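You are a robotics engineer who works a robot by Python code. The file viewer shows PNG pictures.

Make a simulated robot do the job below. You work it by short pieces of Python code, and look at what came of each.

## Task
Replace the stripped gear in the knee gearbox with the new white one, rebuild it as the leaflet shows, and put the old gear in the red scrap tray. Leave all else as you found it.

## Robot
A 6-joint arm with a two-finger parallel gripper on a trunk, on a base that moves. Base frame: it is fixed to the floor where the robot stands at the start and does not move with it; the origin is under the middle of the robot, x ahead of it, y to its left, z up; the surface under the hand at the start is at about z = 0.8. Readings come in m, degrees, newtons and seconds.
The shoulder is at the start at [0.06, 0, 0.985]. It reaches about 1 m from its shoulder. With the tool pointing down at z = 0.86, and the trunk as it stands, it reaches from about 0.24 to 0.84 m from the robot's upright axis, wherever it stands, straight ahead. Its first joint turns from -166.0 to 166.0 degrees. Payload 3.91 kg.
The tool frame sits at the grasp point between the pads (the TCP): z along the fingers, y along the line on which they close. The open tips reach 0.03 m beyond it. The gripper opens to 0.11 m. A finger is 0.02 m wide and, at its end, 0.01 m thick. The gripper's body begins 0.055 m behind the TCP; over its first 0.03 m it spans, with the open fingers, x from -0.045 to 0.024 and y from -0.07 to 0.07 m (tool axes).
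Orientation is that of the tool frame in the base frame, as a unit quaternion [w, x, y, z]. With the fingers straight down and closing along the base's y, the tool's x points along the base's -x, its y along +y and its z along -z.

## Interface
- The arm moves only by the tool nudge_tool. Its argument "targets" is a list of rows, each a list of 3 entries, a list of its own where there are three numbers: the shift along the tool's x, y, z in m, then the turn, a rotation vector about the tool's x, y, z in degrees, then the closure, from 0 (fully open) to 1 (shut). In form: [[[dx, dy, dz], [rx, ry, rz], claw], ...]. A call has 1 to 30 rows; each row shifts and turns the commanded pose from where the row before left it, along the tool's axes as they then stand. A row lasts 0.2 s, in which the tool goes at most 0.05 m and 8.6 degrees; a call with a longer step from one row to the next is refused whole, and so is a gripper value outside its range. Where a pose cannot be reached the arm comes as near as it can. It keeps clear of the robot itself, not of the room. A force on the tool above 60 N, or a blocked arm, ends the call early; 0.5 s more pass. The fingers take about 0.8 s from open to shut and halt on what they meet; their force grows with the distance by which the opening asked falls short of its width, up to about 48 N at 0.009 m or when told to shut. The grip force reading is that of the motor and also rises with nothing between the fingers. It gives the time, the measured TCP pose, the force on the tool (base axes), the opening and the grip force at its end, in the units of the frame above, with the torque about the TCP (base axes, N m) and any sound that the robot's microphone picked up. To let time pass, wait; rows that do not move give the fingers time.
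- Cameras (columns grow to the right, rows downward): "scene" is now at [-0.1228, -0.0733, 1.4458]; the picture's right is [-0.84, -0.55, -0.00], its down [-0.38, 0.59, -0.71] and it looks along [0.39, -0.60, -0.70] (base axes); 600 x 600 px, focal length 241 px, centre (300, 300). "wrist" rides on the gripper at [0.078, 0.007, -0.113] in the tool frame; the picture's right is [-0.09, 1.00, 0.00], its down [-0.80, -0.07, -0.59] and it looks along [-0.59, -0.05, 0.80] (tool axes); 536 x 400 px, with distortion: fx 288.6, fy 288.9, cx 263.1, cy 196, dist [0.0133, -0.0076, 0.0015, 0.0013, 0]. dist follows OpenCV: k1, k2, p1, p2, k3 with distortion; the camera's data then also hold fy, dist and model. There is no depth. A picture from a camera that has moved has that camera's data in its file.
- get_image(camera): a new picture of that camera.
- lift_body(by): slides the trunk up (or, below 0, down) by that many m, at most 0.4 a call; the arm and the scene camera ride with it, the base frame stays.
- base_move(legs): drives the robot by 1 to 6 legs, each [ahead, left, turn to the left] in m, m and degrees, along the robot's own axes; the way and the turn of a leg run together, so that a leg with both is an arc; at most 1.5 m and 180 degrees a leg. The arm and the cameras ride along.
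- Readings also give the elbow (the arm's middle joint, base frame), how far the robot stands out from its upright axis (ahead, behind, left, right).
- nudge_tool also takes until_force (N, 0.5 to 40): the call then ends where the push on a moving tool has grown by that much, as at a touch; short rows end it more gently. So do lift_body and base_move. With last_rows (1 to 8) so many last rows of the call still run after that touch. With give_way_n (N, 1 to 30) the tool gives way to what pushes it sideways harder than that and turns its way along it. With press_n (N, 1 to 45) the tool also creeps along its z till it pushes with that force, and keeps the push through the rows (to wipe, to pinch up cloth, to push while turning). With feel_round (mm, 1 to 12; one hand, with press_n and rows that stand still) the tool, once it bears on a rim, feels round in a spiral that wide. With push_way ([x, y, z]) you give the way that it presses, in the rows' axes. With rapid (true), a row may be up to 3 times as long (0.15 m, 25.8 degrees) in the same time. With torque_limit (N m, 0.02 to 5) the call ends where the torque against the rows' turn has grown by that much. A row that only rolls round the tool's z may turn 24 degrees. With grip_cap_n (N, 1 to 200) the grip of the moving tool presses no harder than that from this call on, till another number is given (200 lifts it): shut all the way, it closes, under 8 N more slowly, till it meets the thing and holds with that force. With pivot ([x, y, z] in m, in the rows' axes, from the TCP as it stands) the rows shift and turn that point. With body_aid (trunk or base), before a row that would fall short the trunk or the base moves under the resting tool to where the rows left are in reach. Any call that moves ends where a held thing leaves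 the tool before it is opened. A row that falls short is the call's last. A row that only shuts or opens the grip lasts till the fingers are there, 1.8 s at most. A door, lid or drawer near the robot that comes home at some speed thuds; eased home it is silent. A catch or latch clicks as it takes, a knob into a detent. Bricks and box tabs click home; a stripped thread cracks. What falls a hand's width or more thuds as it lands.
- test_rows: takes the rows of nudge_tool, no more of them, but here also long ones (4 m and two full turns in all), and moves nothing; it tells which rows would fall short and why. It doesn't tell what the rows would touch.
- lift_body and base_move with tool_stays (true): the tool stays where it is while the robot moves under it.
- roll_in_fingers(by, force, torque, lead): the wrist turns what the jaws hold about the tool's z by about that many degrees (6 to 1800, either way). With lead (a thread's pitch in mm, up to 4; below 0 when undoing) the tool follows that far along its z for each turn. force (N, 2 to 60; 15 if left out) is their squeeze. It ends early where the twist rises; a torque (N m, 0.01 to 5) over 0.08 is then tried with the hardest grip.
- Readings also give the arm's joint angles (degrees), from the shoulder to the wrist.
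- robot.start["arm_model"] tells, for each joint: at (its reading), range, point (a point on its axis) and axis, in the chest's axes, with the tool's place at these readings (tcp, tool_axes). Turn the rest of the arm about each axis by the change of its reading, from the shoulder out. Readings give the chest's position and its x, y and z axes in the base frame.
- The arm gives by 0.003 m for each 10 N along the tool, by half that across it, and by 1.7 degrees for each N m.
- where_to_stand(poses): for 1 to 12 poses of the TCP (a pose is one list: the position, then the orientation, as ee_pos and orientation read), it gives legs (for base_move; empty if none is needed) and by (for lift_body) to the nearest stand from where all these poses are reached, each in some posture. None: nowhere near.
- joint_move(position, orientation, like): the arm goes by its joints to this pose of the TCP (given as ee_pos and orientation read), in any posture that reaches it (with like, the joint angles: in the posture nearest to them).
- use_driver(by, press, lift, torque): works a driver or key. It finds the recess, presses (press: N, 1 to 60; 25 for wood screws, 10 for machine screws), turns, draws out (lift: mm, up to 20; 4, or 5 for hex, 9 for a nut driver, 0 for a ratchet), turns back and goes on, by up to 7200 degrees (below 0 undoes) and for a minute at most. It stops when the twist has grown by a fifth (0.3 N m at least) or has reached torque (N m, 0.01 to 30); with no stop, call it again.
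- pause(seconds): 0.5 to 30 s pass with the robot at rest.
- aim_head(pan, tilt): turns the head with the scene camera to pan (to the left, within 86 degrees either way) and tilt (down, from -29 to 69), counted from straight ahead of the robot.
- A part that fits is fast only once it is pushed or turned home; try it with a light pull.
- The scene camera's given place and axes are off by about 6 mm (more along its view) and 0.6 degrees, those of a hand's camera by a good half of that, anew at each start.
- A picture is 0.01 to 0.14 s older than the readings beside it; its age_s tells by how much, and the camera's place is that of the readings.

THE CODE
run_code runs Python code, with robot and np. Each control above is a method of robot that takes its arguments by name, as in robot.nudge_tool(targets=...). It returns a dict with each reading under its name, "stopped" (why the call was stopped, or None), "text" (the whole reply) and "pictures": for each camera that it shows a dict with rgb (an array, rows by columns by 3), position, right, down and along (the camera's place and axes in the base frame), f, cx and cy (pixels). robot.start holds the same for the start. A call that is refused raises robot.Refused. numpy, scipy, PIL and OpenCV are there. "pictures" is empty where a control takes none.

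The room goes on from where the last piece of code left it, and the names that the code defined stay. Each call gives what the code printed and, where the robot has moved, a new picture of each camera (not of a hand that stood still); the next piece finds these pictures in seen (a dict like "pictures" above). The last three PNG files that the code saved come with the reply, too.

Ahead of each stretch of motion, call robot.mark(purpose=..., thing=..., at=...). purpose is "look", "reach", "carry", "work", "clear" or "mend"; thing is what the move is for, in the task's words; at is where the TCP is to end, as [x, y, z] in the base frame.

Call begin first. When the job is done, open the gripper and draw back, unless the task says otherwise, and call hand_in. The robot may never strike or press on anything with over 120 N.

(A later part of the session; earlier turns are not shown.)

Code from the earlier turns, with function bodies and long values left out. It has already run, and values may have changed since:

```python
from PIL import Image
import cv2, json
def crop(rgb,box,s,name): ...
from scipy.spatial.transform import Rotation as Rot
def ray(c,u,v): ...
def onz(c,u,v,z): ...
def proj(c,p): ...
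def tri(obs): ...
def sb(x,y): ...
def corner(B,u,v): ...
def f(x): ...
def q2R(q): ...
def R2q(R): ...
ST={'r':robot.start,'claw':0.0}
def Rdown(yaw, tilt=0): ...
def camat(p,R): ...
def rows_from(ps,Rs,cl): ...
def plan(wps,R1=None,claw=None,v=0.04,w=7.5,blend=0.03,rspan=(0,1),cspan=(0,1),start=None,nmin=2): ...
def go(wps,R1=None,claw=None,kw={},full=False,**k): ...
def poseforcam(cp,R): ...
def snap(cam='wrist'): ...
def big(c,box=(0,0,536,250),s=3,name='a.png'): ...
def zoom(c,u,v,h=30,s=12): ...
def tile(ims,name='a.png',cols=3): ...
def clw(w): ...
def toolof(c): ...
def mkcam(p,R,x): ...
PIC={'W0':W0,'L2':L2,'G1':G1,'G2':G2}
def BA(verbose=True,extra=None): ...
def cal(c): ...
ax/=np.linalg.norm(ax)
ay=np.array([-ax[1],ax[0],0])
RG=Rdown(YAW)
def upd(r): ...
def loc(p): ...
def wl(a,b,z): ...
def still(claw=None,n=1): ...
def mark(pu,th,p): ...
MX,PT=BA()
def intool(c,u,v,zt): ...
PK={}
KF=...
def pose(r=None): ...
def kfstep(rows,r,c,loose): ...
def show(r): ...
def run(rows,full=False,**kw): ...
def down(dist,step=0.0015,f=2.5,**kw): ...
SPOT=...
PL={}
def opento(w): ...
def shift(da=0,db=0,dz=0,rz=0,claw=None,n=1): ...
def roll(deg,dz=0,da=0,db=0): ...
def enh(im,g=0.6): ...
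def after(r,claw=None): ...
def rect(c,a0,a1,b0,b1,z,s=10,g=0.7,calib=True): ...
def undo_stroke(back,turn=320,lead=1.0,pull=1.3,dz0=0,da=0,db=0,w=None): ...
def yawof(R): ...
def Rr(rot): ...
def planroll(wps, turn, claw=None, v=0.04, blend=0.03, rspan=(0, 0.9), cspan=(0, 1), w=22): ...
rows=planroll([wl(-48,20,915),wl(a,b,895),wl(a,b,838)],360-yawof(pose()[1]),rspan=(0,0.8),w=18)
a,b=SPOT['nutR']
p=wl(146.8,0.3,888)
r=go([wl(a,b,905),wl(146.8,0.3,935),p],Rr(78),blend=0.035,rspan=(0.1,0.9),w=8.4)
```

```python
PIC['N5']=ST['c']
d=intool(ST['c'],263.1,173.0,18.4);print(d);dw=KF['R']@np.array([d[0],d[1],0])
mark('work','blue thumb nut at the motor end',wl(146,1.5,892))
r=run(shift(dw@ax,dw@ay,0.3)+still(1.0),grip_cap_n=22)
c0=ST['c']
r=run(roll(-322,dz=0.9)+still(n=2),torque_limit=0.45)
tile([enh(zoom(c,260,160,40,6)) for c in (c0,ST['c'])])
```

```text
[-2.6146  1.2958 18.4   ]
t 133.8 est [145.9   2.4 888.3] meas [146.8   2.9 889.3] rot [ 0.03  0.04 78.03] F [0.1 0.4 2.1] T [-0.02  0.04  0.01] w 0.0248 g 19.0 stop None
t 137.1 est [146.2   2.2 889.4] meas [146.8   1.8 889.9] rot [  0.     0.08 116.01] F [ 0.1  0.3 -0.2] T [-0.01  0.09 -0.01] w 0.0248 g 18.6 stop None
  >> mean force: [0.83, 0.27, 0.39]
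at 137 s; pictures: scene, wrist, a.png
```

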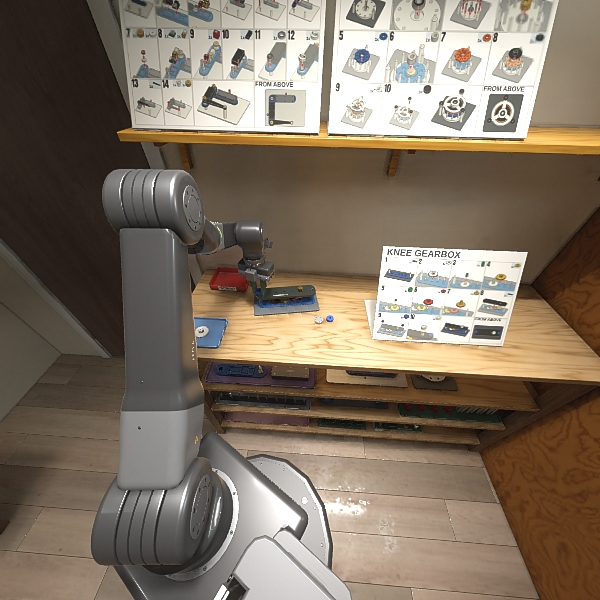

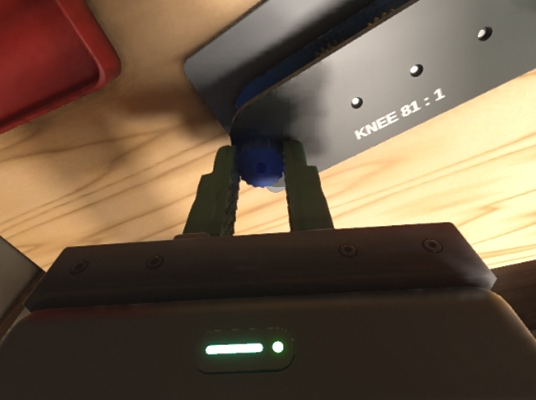

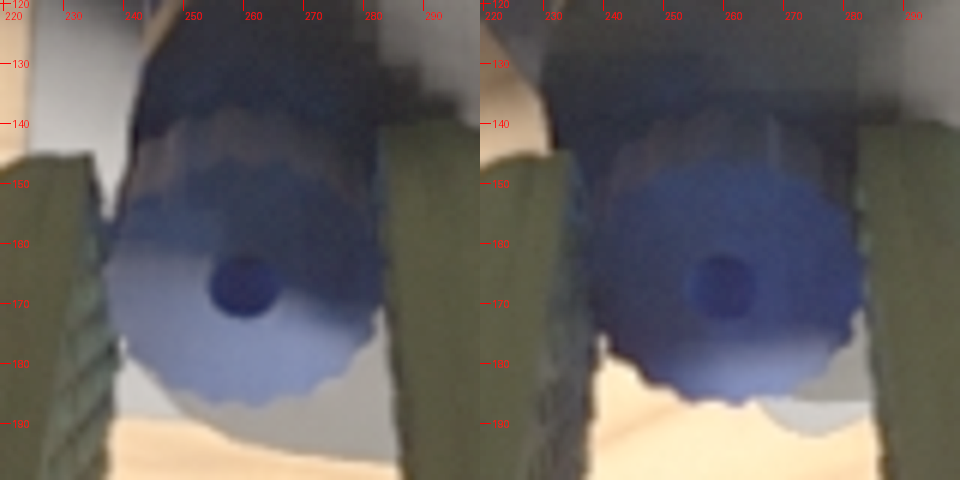

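```python
pulled=0
for k in range(2,7):
    pull=1.4 if k>=4 else 0
    r=undo_stroke(322,322,pull=pull,dz0=-pulled,w=0.033);pulled=pull
    fz=r['mean force'][2];print('stroke',k,'fz',fz)
    if r['stopped'] or (pull and fz>-1.0) or np.hypot(*r['mean force'][:2])>6: break
tile([enh(zoom(ST['c'],260,150,60,6)),rect(ST['c'],115,175,-35,35,854.8,s=10)])
```

```text
t 138.3 est [146.5   2.3 889.7] meas [147.5   2.5 890.5] rot [  0.01   0.11 116.  ] F [ 0.7 -0.1  0.9] T [-0.03  0.01 -0.01] w 0.0353 g 0.0 stop None
  >> mean force: [0.26, -0.01, 0.01]
t 142.8 est [146.4   2.3 890. ] meas [145.9   2.2 891.2] rot [-0.04  0.06 78.02] F [ 0.1  0.4 -0.4] T [-0.01  0.01  0.01] w 0.0249 g 15.8 stop None
t 146.3 est [146.4   2.4 890.9] meas [146.3   2.9 891. ] rot [ -0.     0.1  115.95] F [2.6 0.1 0.6] T [-0.    0.06 -0.03] w 0.0249 g 18.3 stop None
  >> mean force: [2.08, 2.08, 0.29]
stroke 2 fz 0.29
t 147.4 est [146.2   2.3 891.1] meas [145.7   1.8 891.7] rot [  0.03   0.08 115.96] F [-0.3  0.5 -0.1] T [-0.02  0.01 -0.02] w 0.0344 g 0.1 stop None
  >> mean force: [0.61, 0.84, 0.04]
t 151.5 est [146.2   2.3 890.9] meas [146.    2.4 890.4] rot [-0.02  0.01 78.02] F [ 0.2 -0.3  0.4] T [-0.02 -0.02  0.02] w 0.025 g 17.0 stop None
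t 155.0 est [146.4   2.5 892. ] meas [147.2   3.2 892.5] rot [ -0.    -0.01 115.98] F [ 4.4  3.2 -0.2] T [ 0.12  0.   -0.02] w 0.025 g 16.5 stop None
  >> mean force: [0.68, 4.08, -0.02]
stroke 3 fz -0.02
t 156.5 est [146.5   2.7 892.1] meas [147.    3.5 892.8] rot [  0.05  -0.07 115.89] F [ 0.5 -0.8 -0.6] T [-0.    0.03  0.  ] w 0.0362 g 0.1 stop None
  >> mean force: [0.06, 0.31, -0.05]
t 160.8 est [146.6   2.5 892.3] meas [147.1   1.7 892.9] rot [ 0.04 -0.04 77.91] F [ 0.5  1.2 -0.3] T [-0.07  0.02  0.01] w 0.0252 g 15.9 stop None
t 164.2 est [146.6   2.4 894.5] meas [146.8   1.8 894.3] rot [ -0.02  -0.06 115.89] F [ 0.  -2.3 -5.8] T [-0.07  0.03 -0.03] w 0.0252 g 16.0 stop None
  >> mean force: [1.36, -1.8, -5.66]
stroke 4 fz -5.66
t 165.4 est [146.7   2.2 894.5] meas [146.8   1.6 894.5] rot [ -0.04  -0.09 115.87] F [-0.3  0.1  0.5] T [-0.02  0.01 -0.01] w 0.0331 g 0.0 stop None
  >> mean force: [-0.21, -0.07, -0.34]
t 169.5 est [146.8   2.2 893.3] meas [147.6   1.8 894.3] rot [-0.03 -0.08 77.9 ] F [-0.1  0.1 -0.1] T [-0.02  0.03  0.  ] w 0.0248 g 16.4 stop None
t 173.0 est [146.7   2.4 895.8] meas [146.    3.3 896.7] rot [ -0.09  -0.05 115.9 ] F [-0.1  0.3  0.1] T [-0.05 -0.03  0.  ] w 0.0243 g 18.5 stop None
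  >> mean force: [0.16, -0.27, -0.3]
stroke 5 fz -0.3
at 173 s; pictures: scene, wrist, a.png
```

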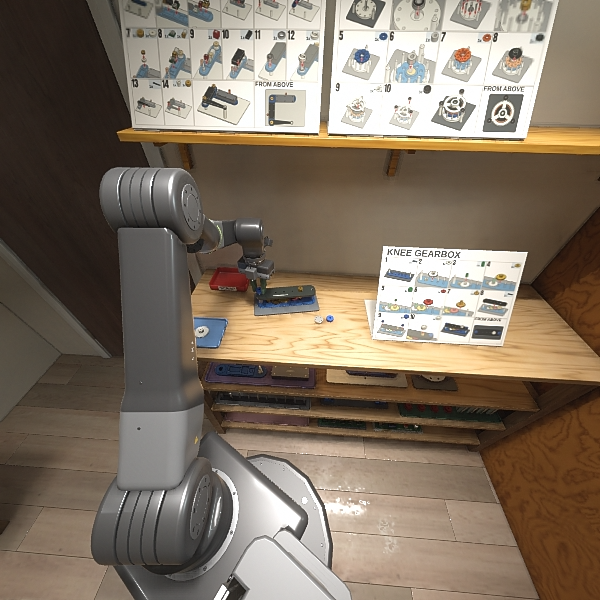

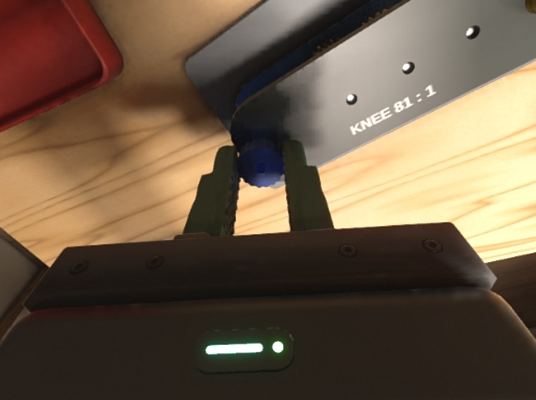

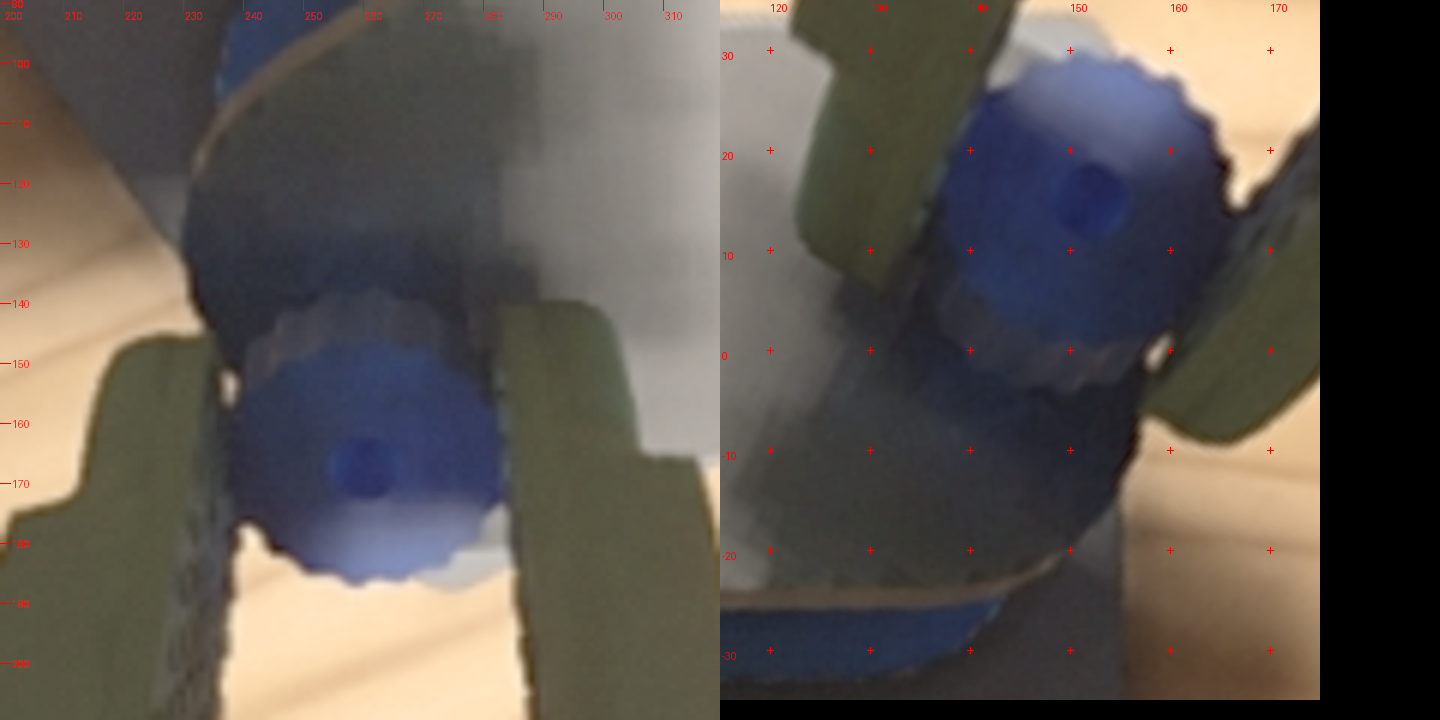

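```python
PK['nutL2']=(pose(),ST['c'])
a,b=SPOT['nutL'];mark('carry','blue thumb nut from the motor end',wl(a,b,831))
r=run(shift(dz=14,n=4),until_force=4)
if not r['stopped']:
    PIC['N6']=ST['c']
    rows=planroll([wl(152,20,916),wl(a,b,895),wl(a,b,837)],360-yawof(pose()[1]),rspan=(0,0.85),w=18)
    r=run(rows,rapid=True)
    r=down(0.012)
big(ST['c'],(160,60,380,240),5)
```

```text
t 174.2 est [146.6   2.5 909.9] meas [146.3   2.8 910.3] rot [ -0.12  -0.01 115.92] F [0.5 0.3 0.1] T [-0.01 -0.04  0.03] w 0.0243 g 18.9 stop None
t 178.3 est [209.7 107.8 837.3] meas [209.  107.4 837.9] rot [-0.02  0.01  0.  ] F [-0.3 -0.2 -0.2] T [ 0.02 -0.03 -0.04] w 0.0243 g 18.4 stop None
t 179.9 est [209.6 107.8 833.8] meas [209.6 107.8 833.8] rot [-0.03  0.02  0.01] F [ 0.8 -1.4 -0.6] T [0.01 0.03 0.02] w 0.0243 g 19.4 stop stopped in row 6: the force on the tool changed by as much as was asked; the commanded pose now lies on the row's line, as far along as the tool got
  >> stopped in row 6: the force on the tool changed by as much as was asked; the commanded pose now lies on the row's line, as far along as the tool got
at 180 s; pictures: scene, wrist, a.png
```

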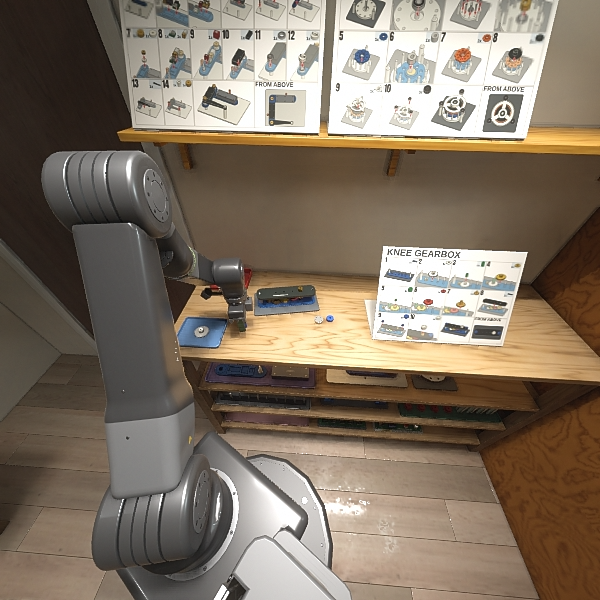

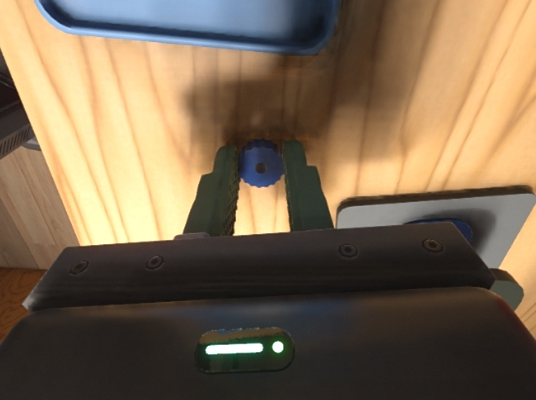

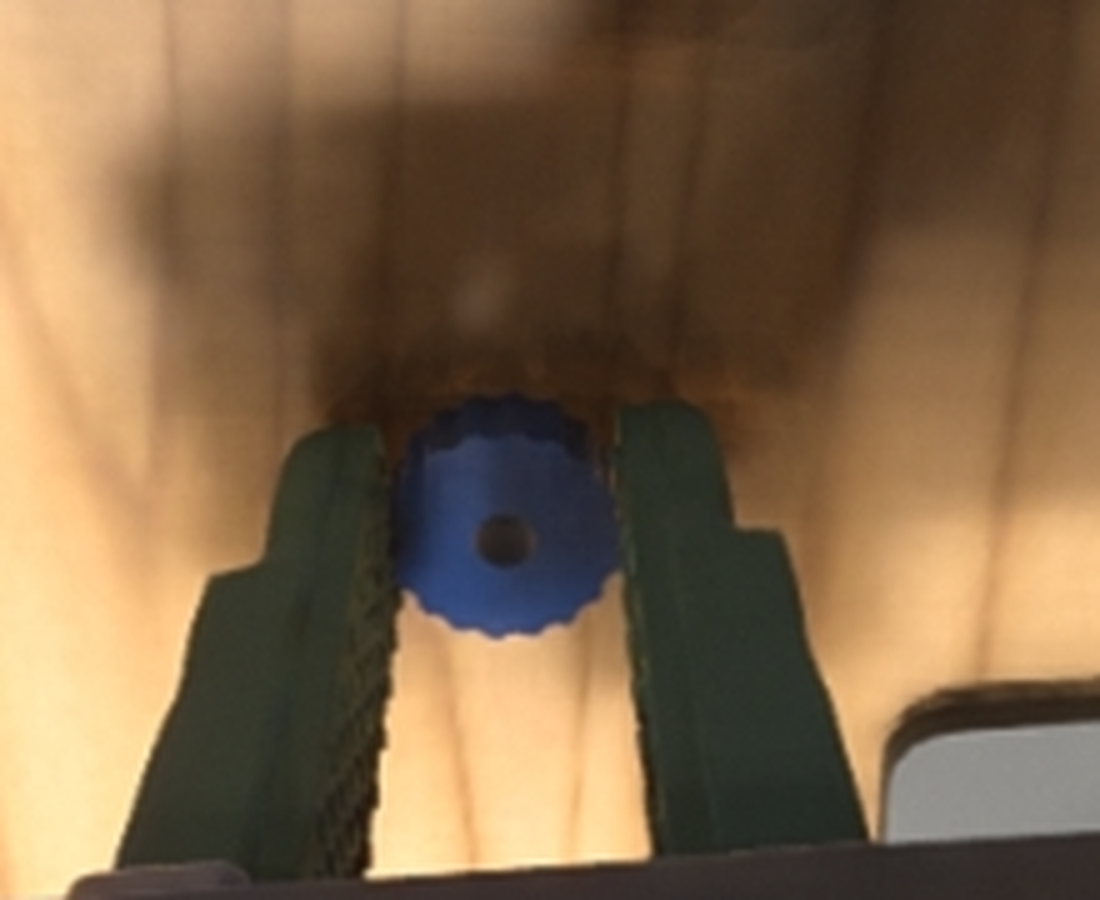

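```python
PL['nutL']=(pose(),ST['c'])
a,b=SPOT['nutL'];mark('clear','blue thumb nut from the motor end',wl(a,b,870))
r=run(opento(0.036))
PL['nutL_open']=(pose(),ST['c'])
mark('reach','gearbox cover',wl(50.3,2.1,880))
r=go([wl(a,b,900),wl(70,12,922),wl(50.3,2.1,905)],Rr(-0.15),claw=clw(0.070),blend=0.04,cspan=(0.25,0.9))
C1=ST['c'];PIC['C1']=C1
tile([enh(Image.fromarray(C1['rgb'][:250,140:390]).resize((1000,1000),Image.BICUBIC),0.8)])
rect(C1,-65,125,-45,45,854.8,s=8).save('b.png')
```

```text
t 180.7 est [209.6 107.8 834. ] meas [209.6 107.7 834.2] rot [-0.01  0.03  0.01] F [ 0.6 -0.8  0. ] T [ 0.   -0.01 -0.05] w 0.0358 g 0.0 stop None
  >> mean force: [-0.39, 0.1, -0.14]
t 182.7 est [ 49.8   1.6 904.2] meas [ 49.1   0.8 903.4] rot [ 0.04  0.05 -0.11] F [-0.1 -1.   0.1] T [ 0.03  0.01 -0.01] w 0.0694 g 0.1 stop None
at 183 s; pictures: scene, wrist, a.png, b.png
```

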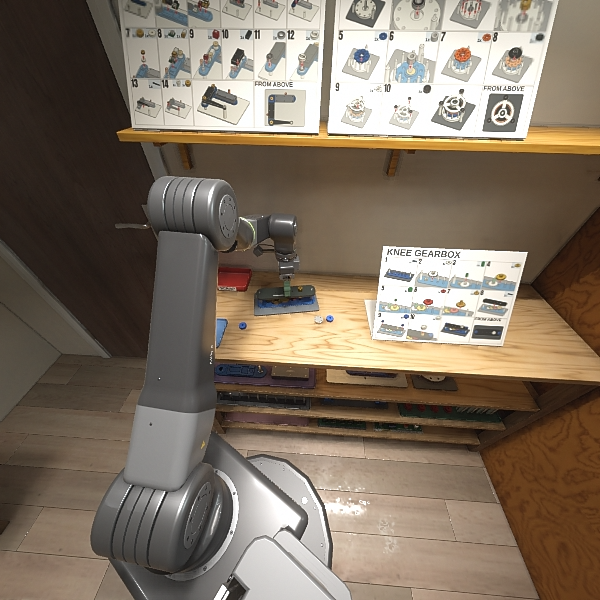

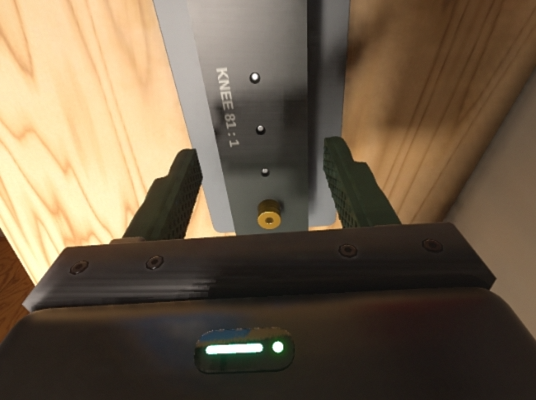

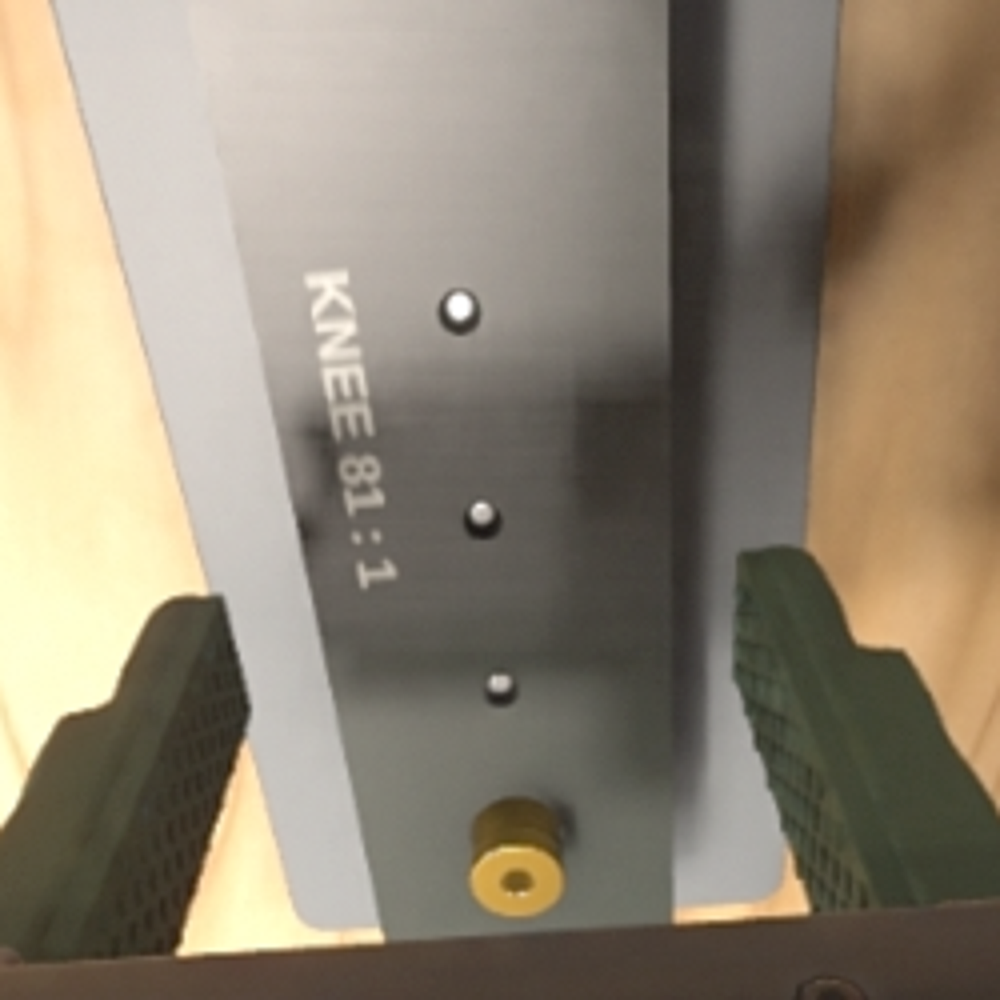

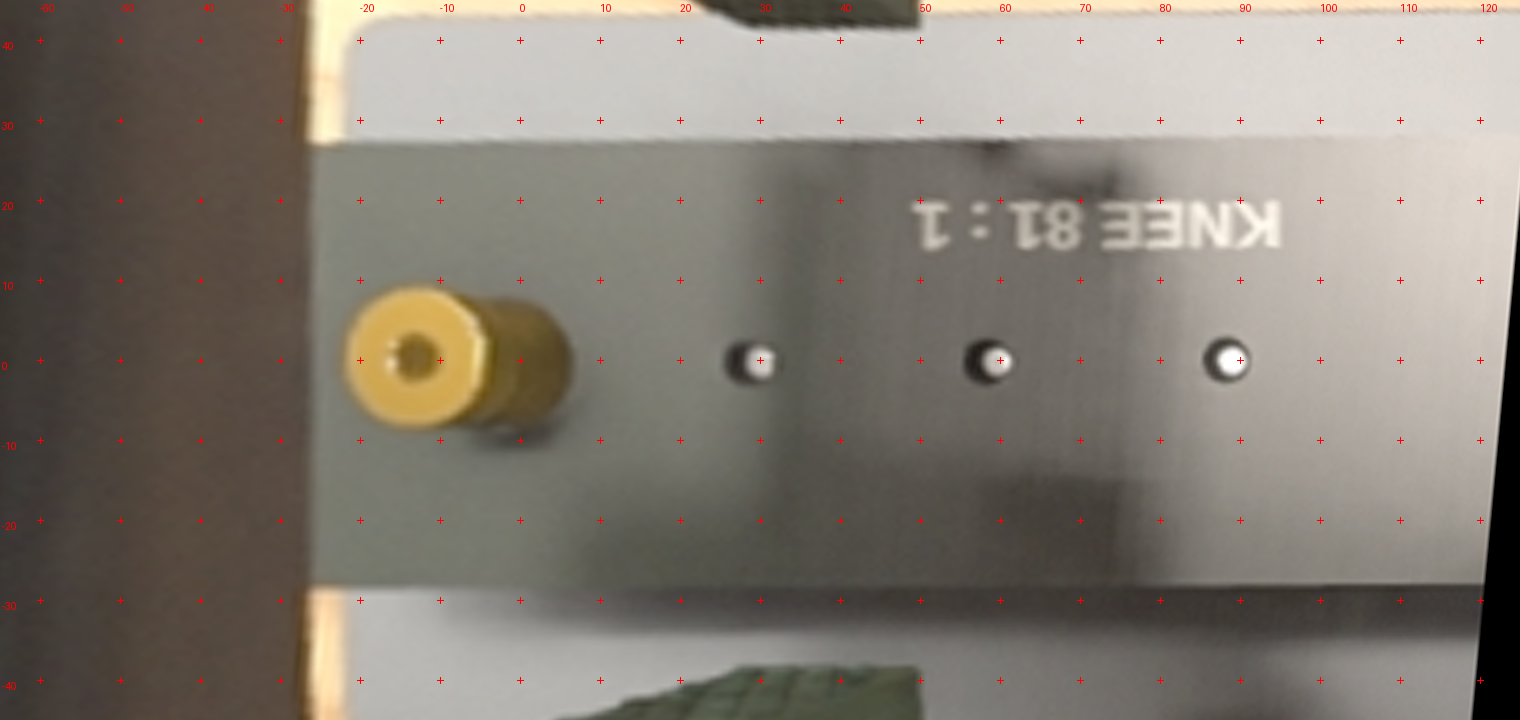

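```python
def rectT(c,x0,x1,y0,y1,zt,s=10,g=0.7):
    # picture laid on the plane z=zt (mm) of the tool frame: x to the right, y downward
    cc=mkcam(np.zeros(3),np.eye(3),MX)
    A,B=np.meshgrid(np.arange(x0,x1,1/s),np.arange(y0,y1,1/s))
    pts=np.stack([A.ravel(),B.ravel(),np.full(A.size,zt)],1)/1000
    q=(pts-cc['position'])@np.stack([cc['right'],cc['down'],cc['along']],1)
    x,y=q[:,0]/q[:,2],q[:,1]/q[:,2];k1,k2,p1,p2,_=cc['dist'];r2=x*x+y*y;f=1+k1*r2+k2*r2*r2
    u=cc['cx']+cc['f']*(x*f+2*p1*x*y+p2*(r2+2*x*x));v=cc['cy']+cc['fy']*(y*f+p1*(r2+2*y*y)+2*p2*x*y)
    im=cv2.remap(np.ascontiguousarray(c['rgb']),u.reshape(A.shape).astype(np.float32),v.reshape(A.shape).astype(np.float32),cv2.INTER_CUBIC)
    im=enh(im,g)
    from PIL import ImageDraw
    d=ImageDraw.Draw(im)
    for a in range(int(np.ceil(x0/10))*10,int(x1),10):
        for b in range(int(np.ceil(y0/10))*10,int(y1),10):
            X,Y=(a-x0)*s,(b-y0)*s;d.line([X-3,Y,X+3,Y],fill=(255,0,0));d.line([X,Y-3,X,Y+3],fill=(255,0,0))
        d.text(((a-x0)*s,2),str(a),fill=(255,0,0))
    for b in range(int(np.ceil(y0/10))*10,int(y1),10): d.text((2,(b-y0)*s),str(b),fill=(255,0,0))
    return im
for u,v in ((254.6,77.3),(260.1,129.1),(264.6,171.6)): print(intool(C1,u,v,49.4))
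print(loc(toolof(C1)[0]),loc(ST['r']['ee_pos']),Rot.from_matrix(RG.T@toolof(C1)[1]).as_rotvec(degrees=True))
rectT(C1,-80,75,-45,45,49.4,s=9).save('a.png')
```

```text
[39.1257  0.505  49.4   ]
[ 9.2878  0.5924 49.4   ]
[-20.7631   0.6602  49.4   ]
[ 48.8372   0.3336 903.0033] [ 49.2832   1.3611 903.8   ] [0.1471 0.2293 0.0091]
at 183 s; pictures: a.png
```

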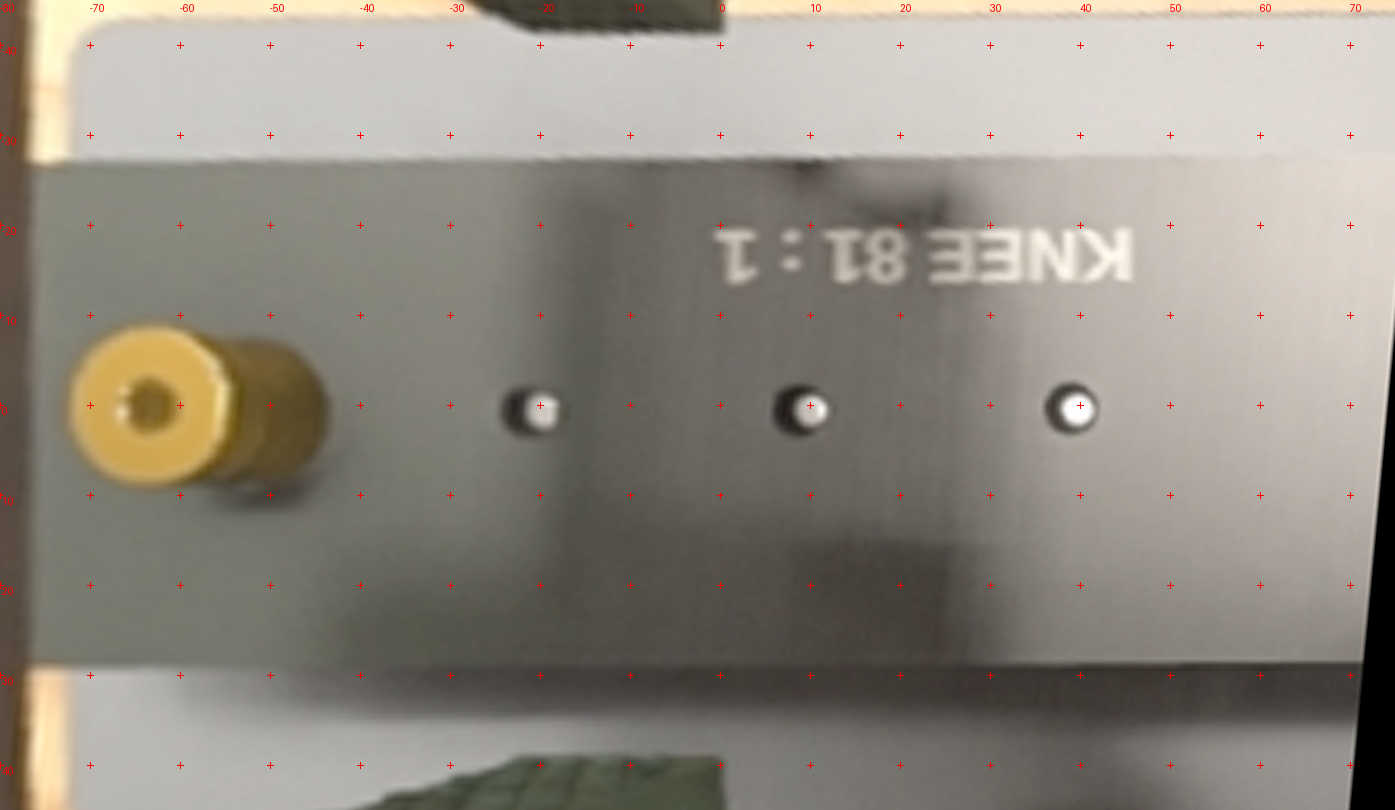

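```python
p,R=pose();l=loc(p)
r=go([wl(l[0],l[1]-0.85,880.3)],Rr(yawof(R)-0.25),v=0.012)
C2=ST['c']
r=run(still(1.0),grip_cap_n=32)
PK['cover']=(pose(),ST['c'])
tile([rectT(c,-60,60,-45,45,25.5,s=6) for c in (C2,ST['c'])],cols=2)
```

```text
t 183.8 est [ 49.9   0.8 879.9] meas [ 50.2   1.  879.1] rot [ 0.02  0.06 -0.27] F [-0.4 -0.2 -0.1] T [ 0.    0.   -0.02] w 0.0694 g 0.2 stop None
t 185.1 est [ 49.9   0.9 879.9] meas [ 49.9   1.3 880. ] rot [ 0.01  0.07 -0.31] F [ 0.2  0.7 -0.1] T [-0.04  0.02 -0.02] w 0.0552 g 28.7 stop None
  >> mean force: [-0.15, 0.03, 0.37]
at 185 s; pictures: scene, wrist, a.png
```

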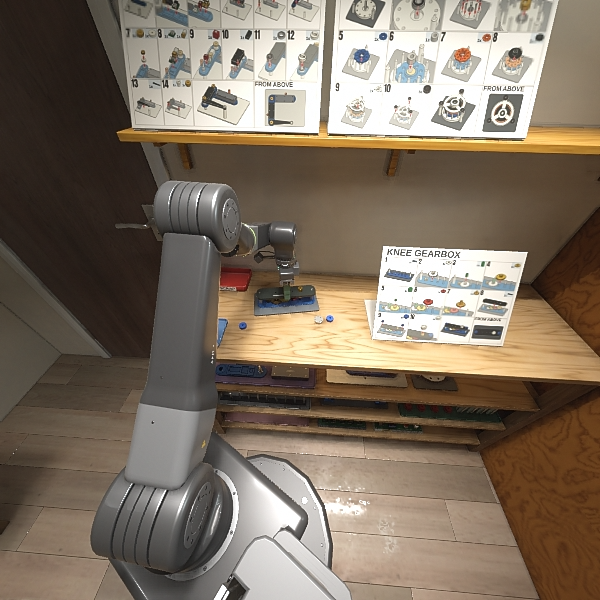

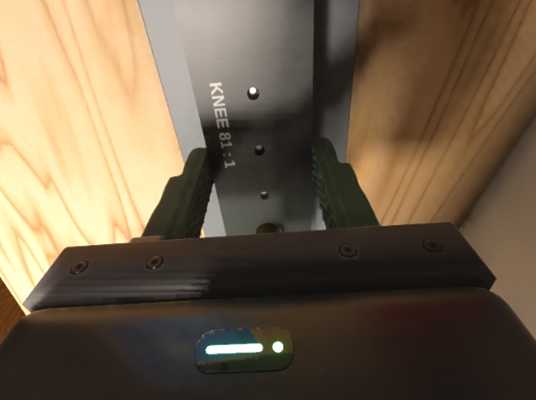

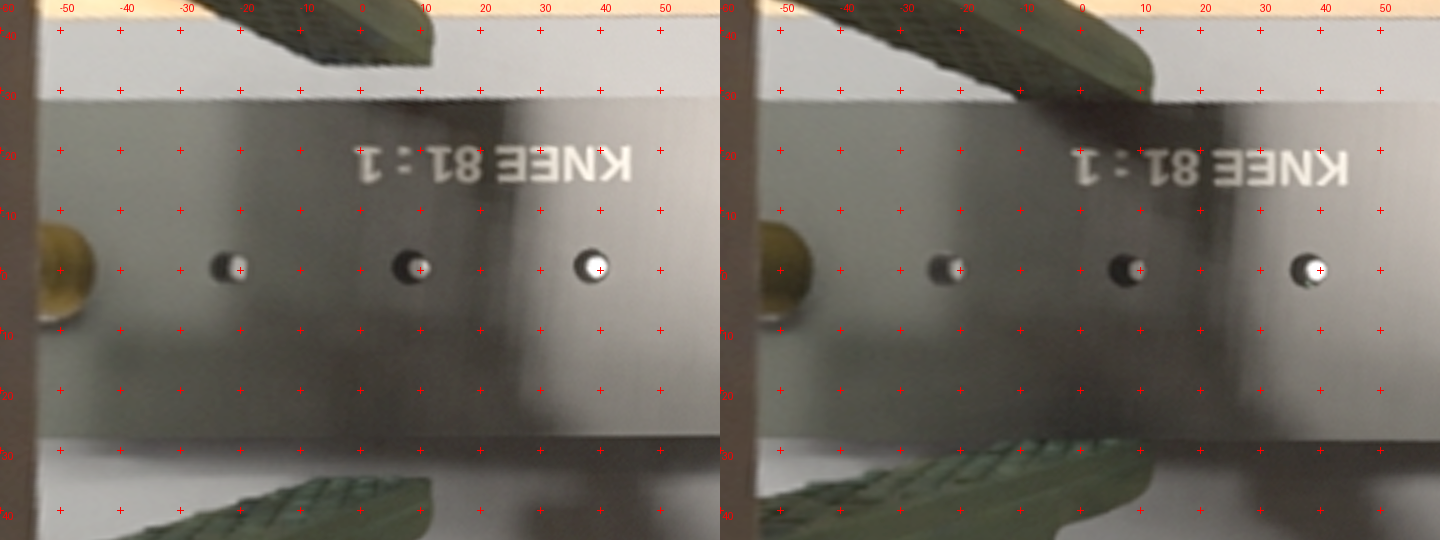

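```python
SPOT['cover']=(50,185)
mark('carry','gearbox cover',wl(50,185,829))
r=run(shift(dz=3,n=2)+shift(dz=24,n=5),until_force=8)
tile([rectT(c,-60,60,-45,45,25.5,s=6) for c in (PK['cover'][1],ST['c'])],cols=2)
```

```text
t 187.0 est [ 50.   1. 907.] meas [ 50.1   1.3 907.1] rot [ 0.01  0.09 -0.34] F [ 0.3 -0.1  0. ] T [-0.01  0.02  0.01] w 0.0552 g 27.9 stop None
at 187 s; pictures: scene, wrist, a.png
```

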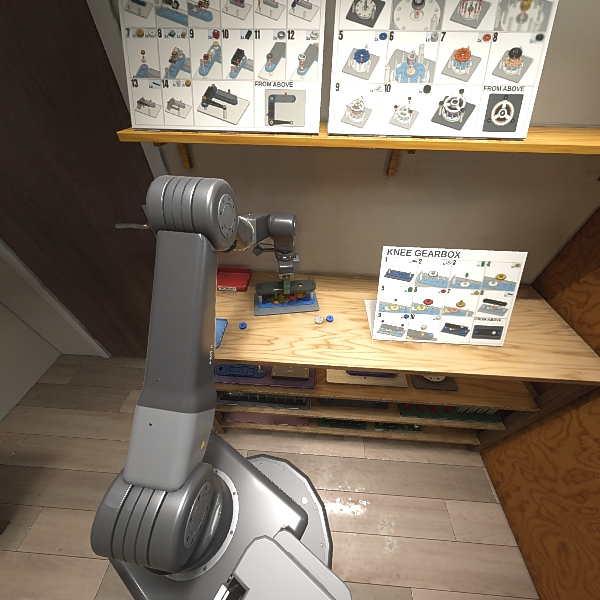

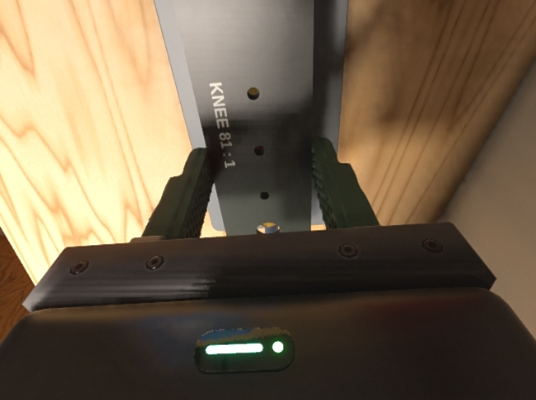

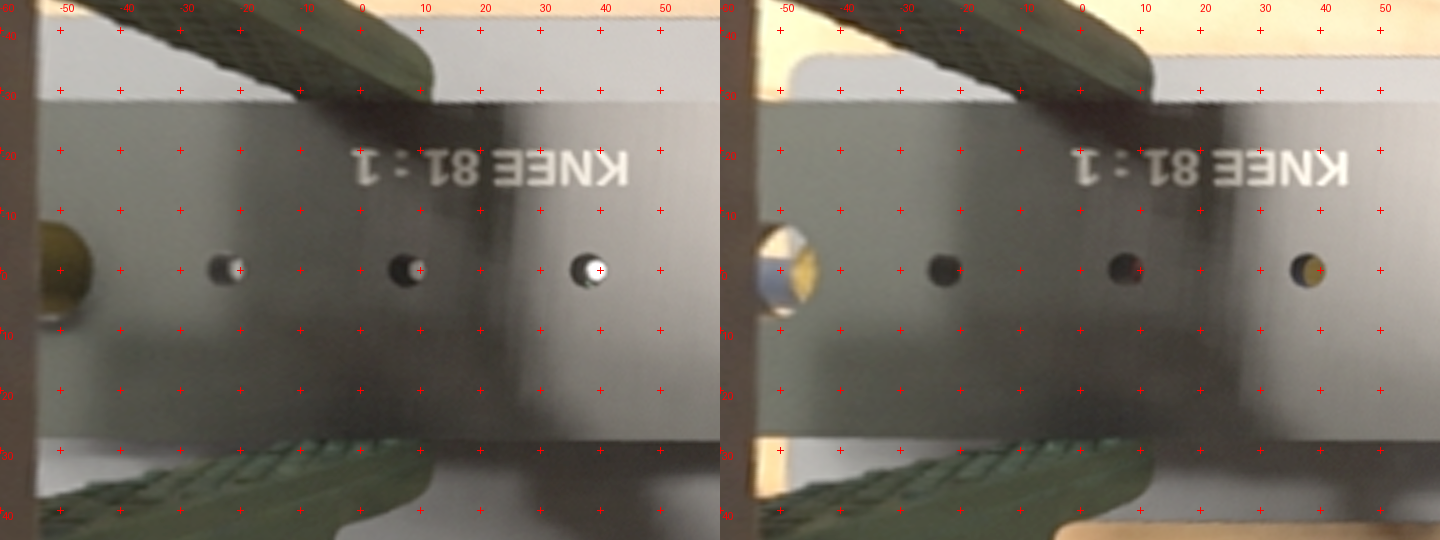

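```python
cc=cal(PL['nutL'][1]);print([loc(onz(cc,u,v,0.799)) for u,v in ((2,50),(36,150),(72,243))])
a,b=SPOT['cover']
r=go([wl(50,25,914),wl(a,b,895),wl(a,b,836)],Rr(-0.3),v=0.035,blend=0.04)
r=down(0.012)
tile([rectT(c,-60,60,-45,45,25.5,s=6) for c in (PK['cover'][1],ST['c'])],cols=2)
```

```text
[array([274.3991, 222.473 , 799.    ]), array([223.4968, 235.331 , 799.    ]), array([149.7176, 250.8856, 799.    ])]
t 189.1 est [ 50.1 184.5 835.8] meas [ 50.3 183.7 835.5] rot [-0.    0.03 -0.32] F [-1.2 -0.4 -0.8] T [-0.01  0.03 -0.02] w 0.0552 g 28.4 stop None
t 190.7 est [ 49.7 184.7 830.7] meas [ 49.1 185.2 830.7] rot [ 0.    0.07 -0.36] F [-0.5 -0.3 -1.3] T [ 0.   -0.01 -0.01] w 0.0552 g 27.9 stop stopped in row 6: the force on the tool changed by as much as was asked; the commanded pose now lies on the row's line, as far along as the tool got
  >> stopped in row 6: the force on the tool changed by as much as was asked; the commanded pose now lies on the row's line, as far along as the tool got
at 191 s; pictures: scene, wrist, a.png
```

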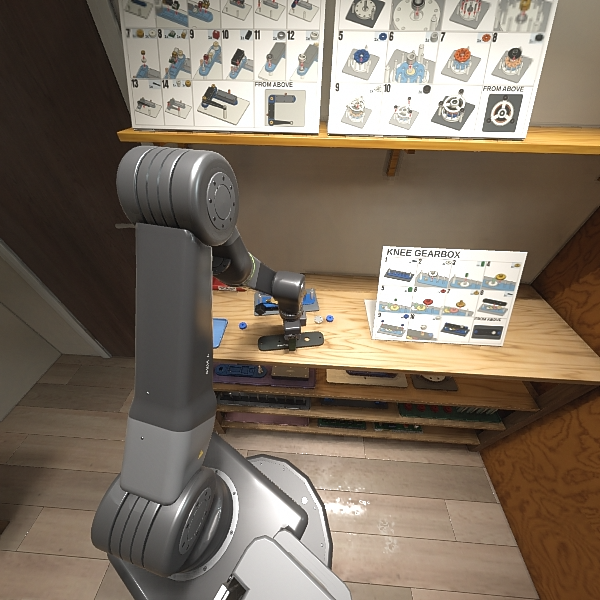

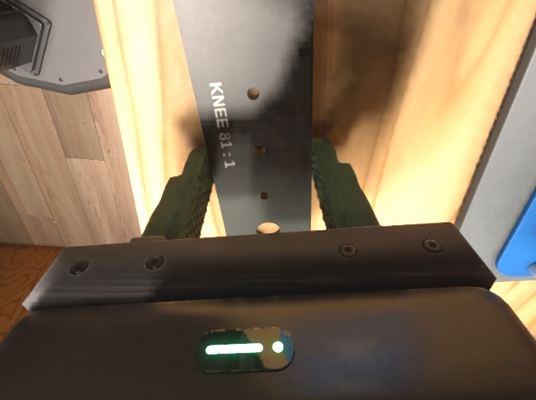

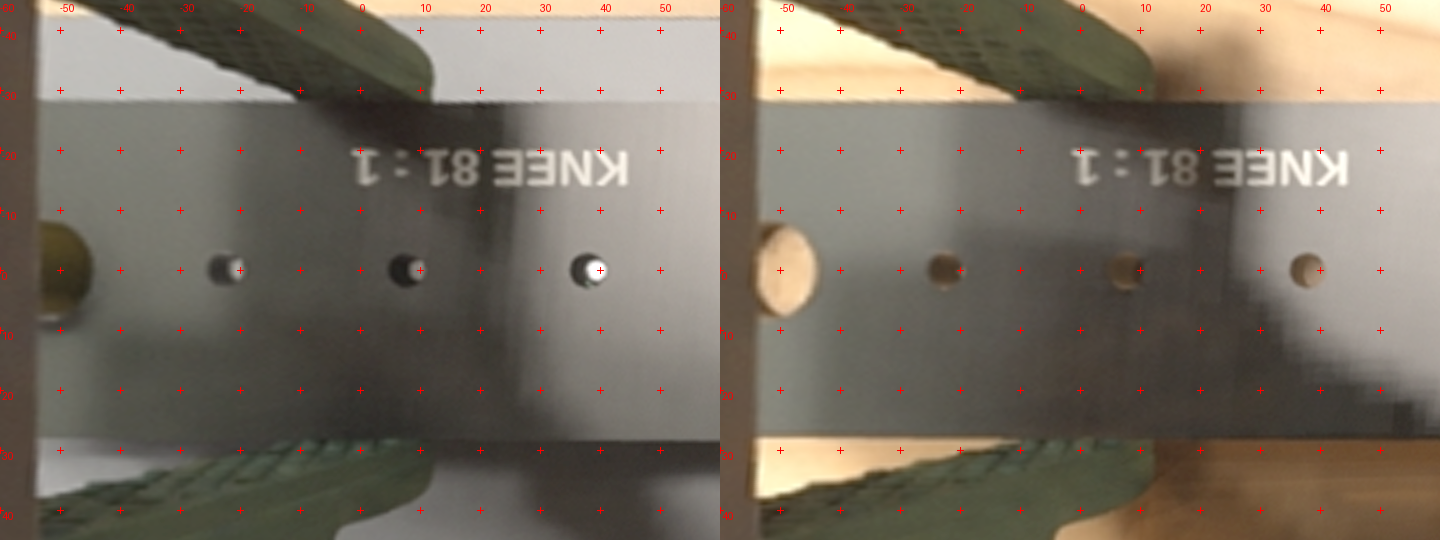

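```python
PL['cover']=(pose(),ST['c'])
a,b=SPOT['cover'];mark('clear','gearbox cover',wl(a,b,870))
r=run(opento(0.066))
PL['cover_open']=(pose(),ST['c'])
mark('reach','brass output gear',wl(-1.5,1.5,882))
r=go([wl(a,b,890),wl(50,60,930)],Rr(-0.3),claw=clw(0.06),blend=0.04,cspan=(0.4,1))
V1=ST['c'];PIC['V1']=V1
big(V1,(270,20,470,240),5)
tile([rectT(c,-60,60,-45,45,25.5,s=6) for c in (PL['cover'][1],PL['cover_open'][1])],'b.png',cols=2)
```

```text
t 192.0 est [ 49.7 185.  830.6] meas [ 49.7 185.7 830.5] rot [ 0.04  0.08 -0.35] F [ 0.2 -1.3 -0.5] T [ 0.02 -0.02  0.  ] w 0.0662 g 0.1 stop None
  >> mean force: [-0.15, 0.06, 0.22]
t 193.6 est [ 49.8  60.3 930.8] meas [ 49.4  60.7 931.9] rot [-0.05 -0.   -0.34] F [-0.2 -0.1 -0.1] T [0.01 0.   0.02] w 0.06 g 0.0 stop None
at 194 s; pictures: scene, wrist, a.png, b.png
```

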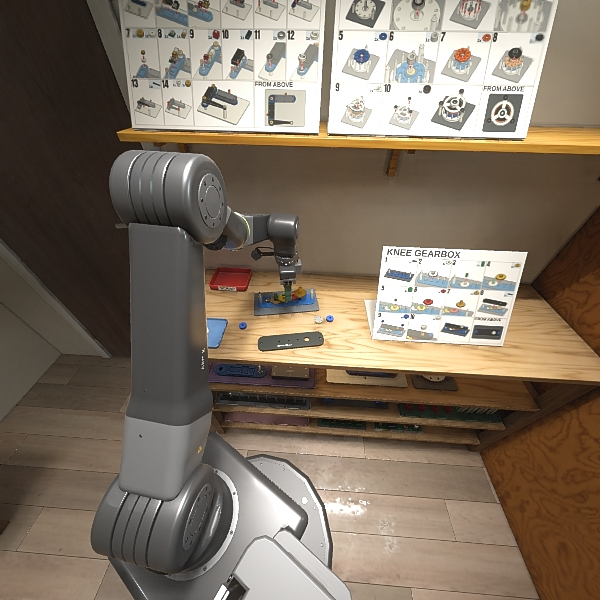

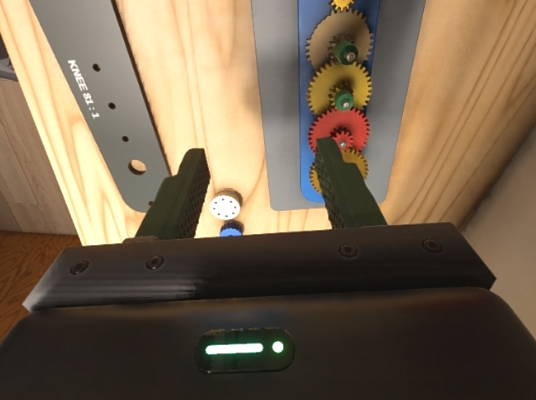

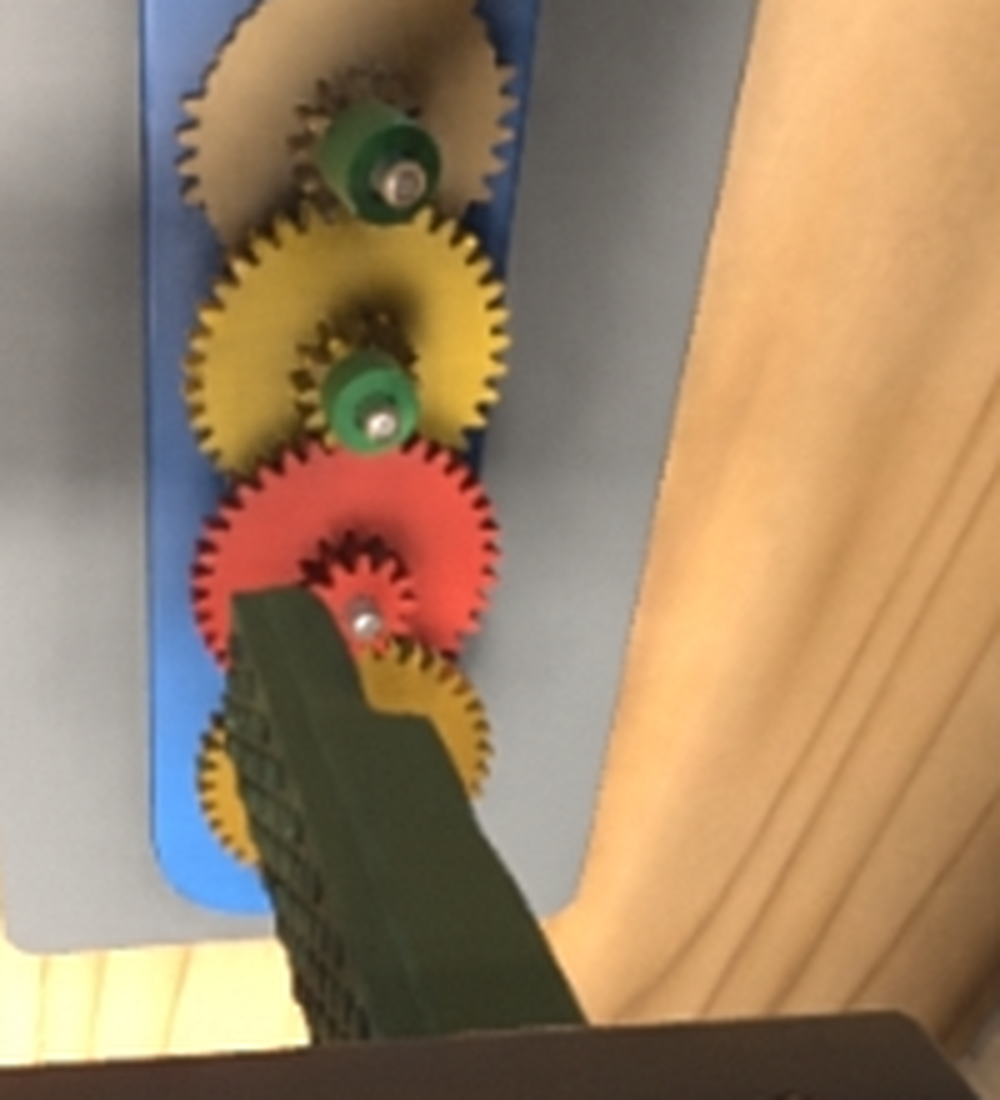

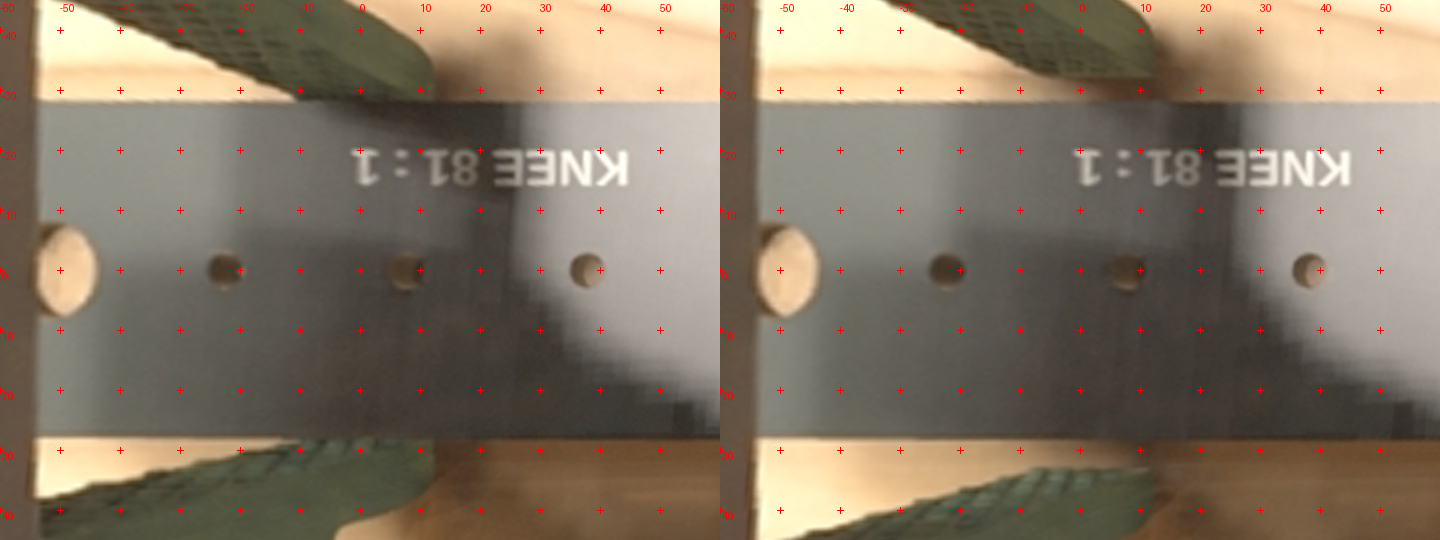

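```python
r=go([wl(5,8,925),wl(-1.5,1.0,908)],Rr(-0.3),claw=clw(0.028),blend=0.02,v=0.03)
V2=ST['c'];PIC['V2']=V2
big(V2,(170,0,350,240),5)
big(V1,(280,0,400,170),7,'b.png')
```

```text
t 195.1 est [ -1.1   1.2 908.4] meas [ -0.4   1.7 909.1] rot [ 0.02 -0.01 -0.24] F [-1.  -0.7  0.1] T [-0.01 -0.   -0.04] w 0.028 g 0.1 stop None
at 195 s; pictures: scene, wrist, a.png, b.png
```

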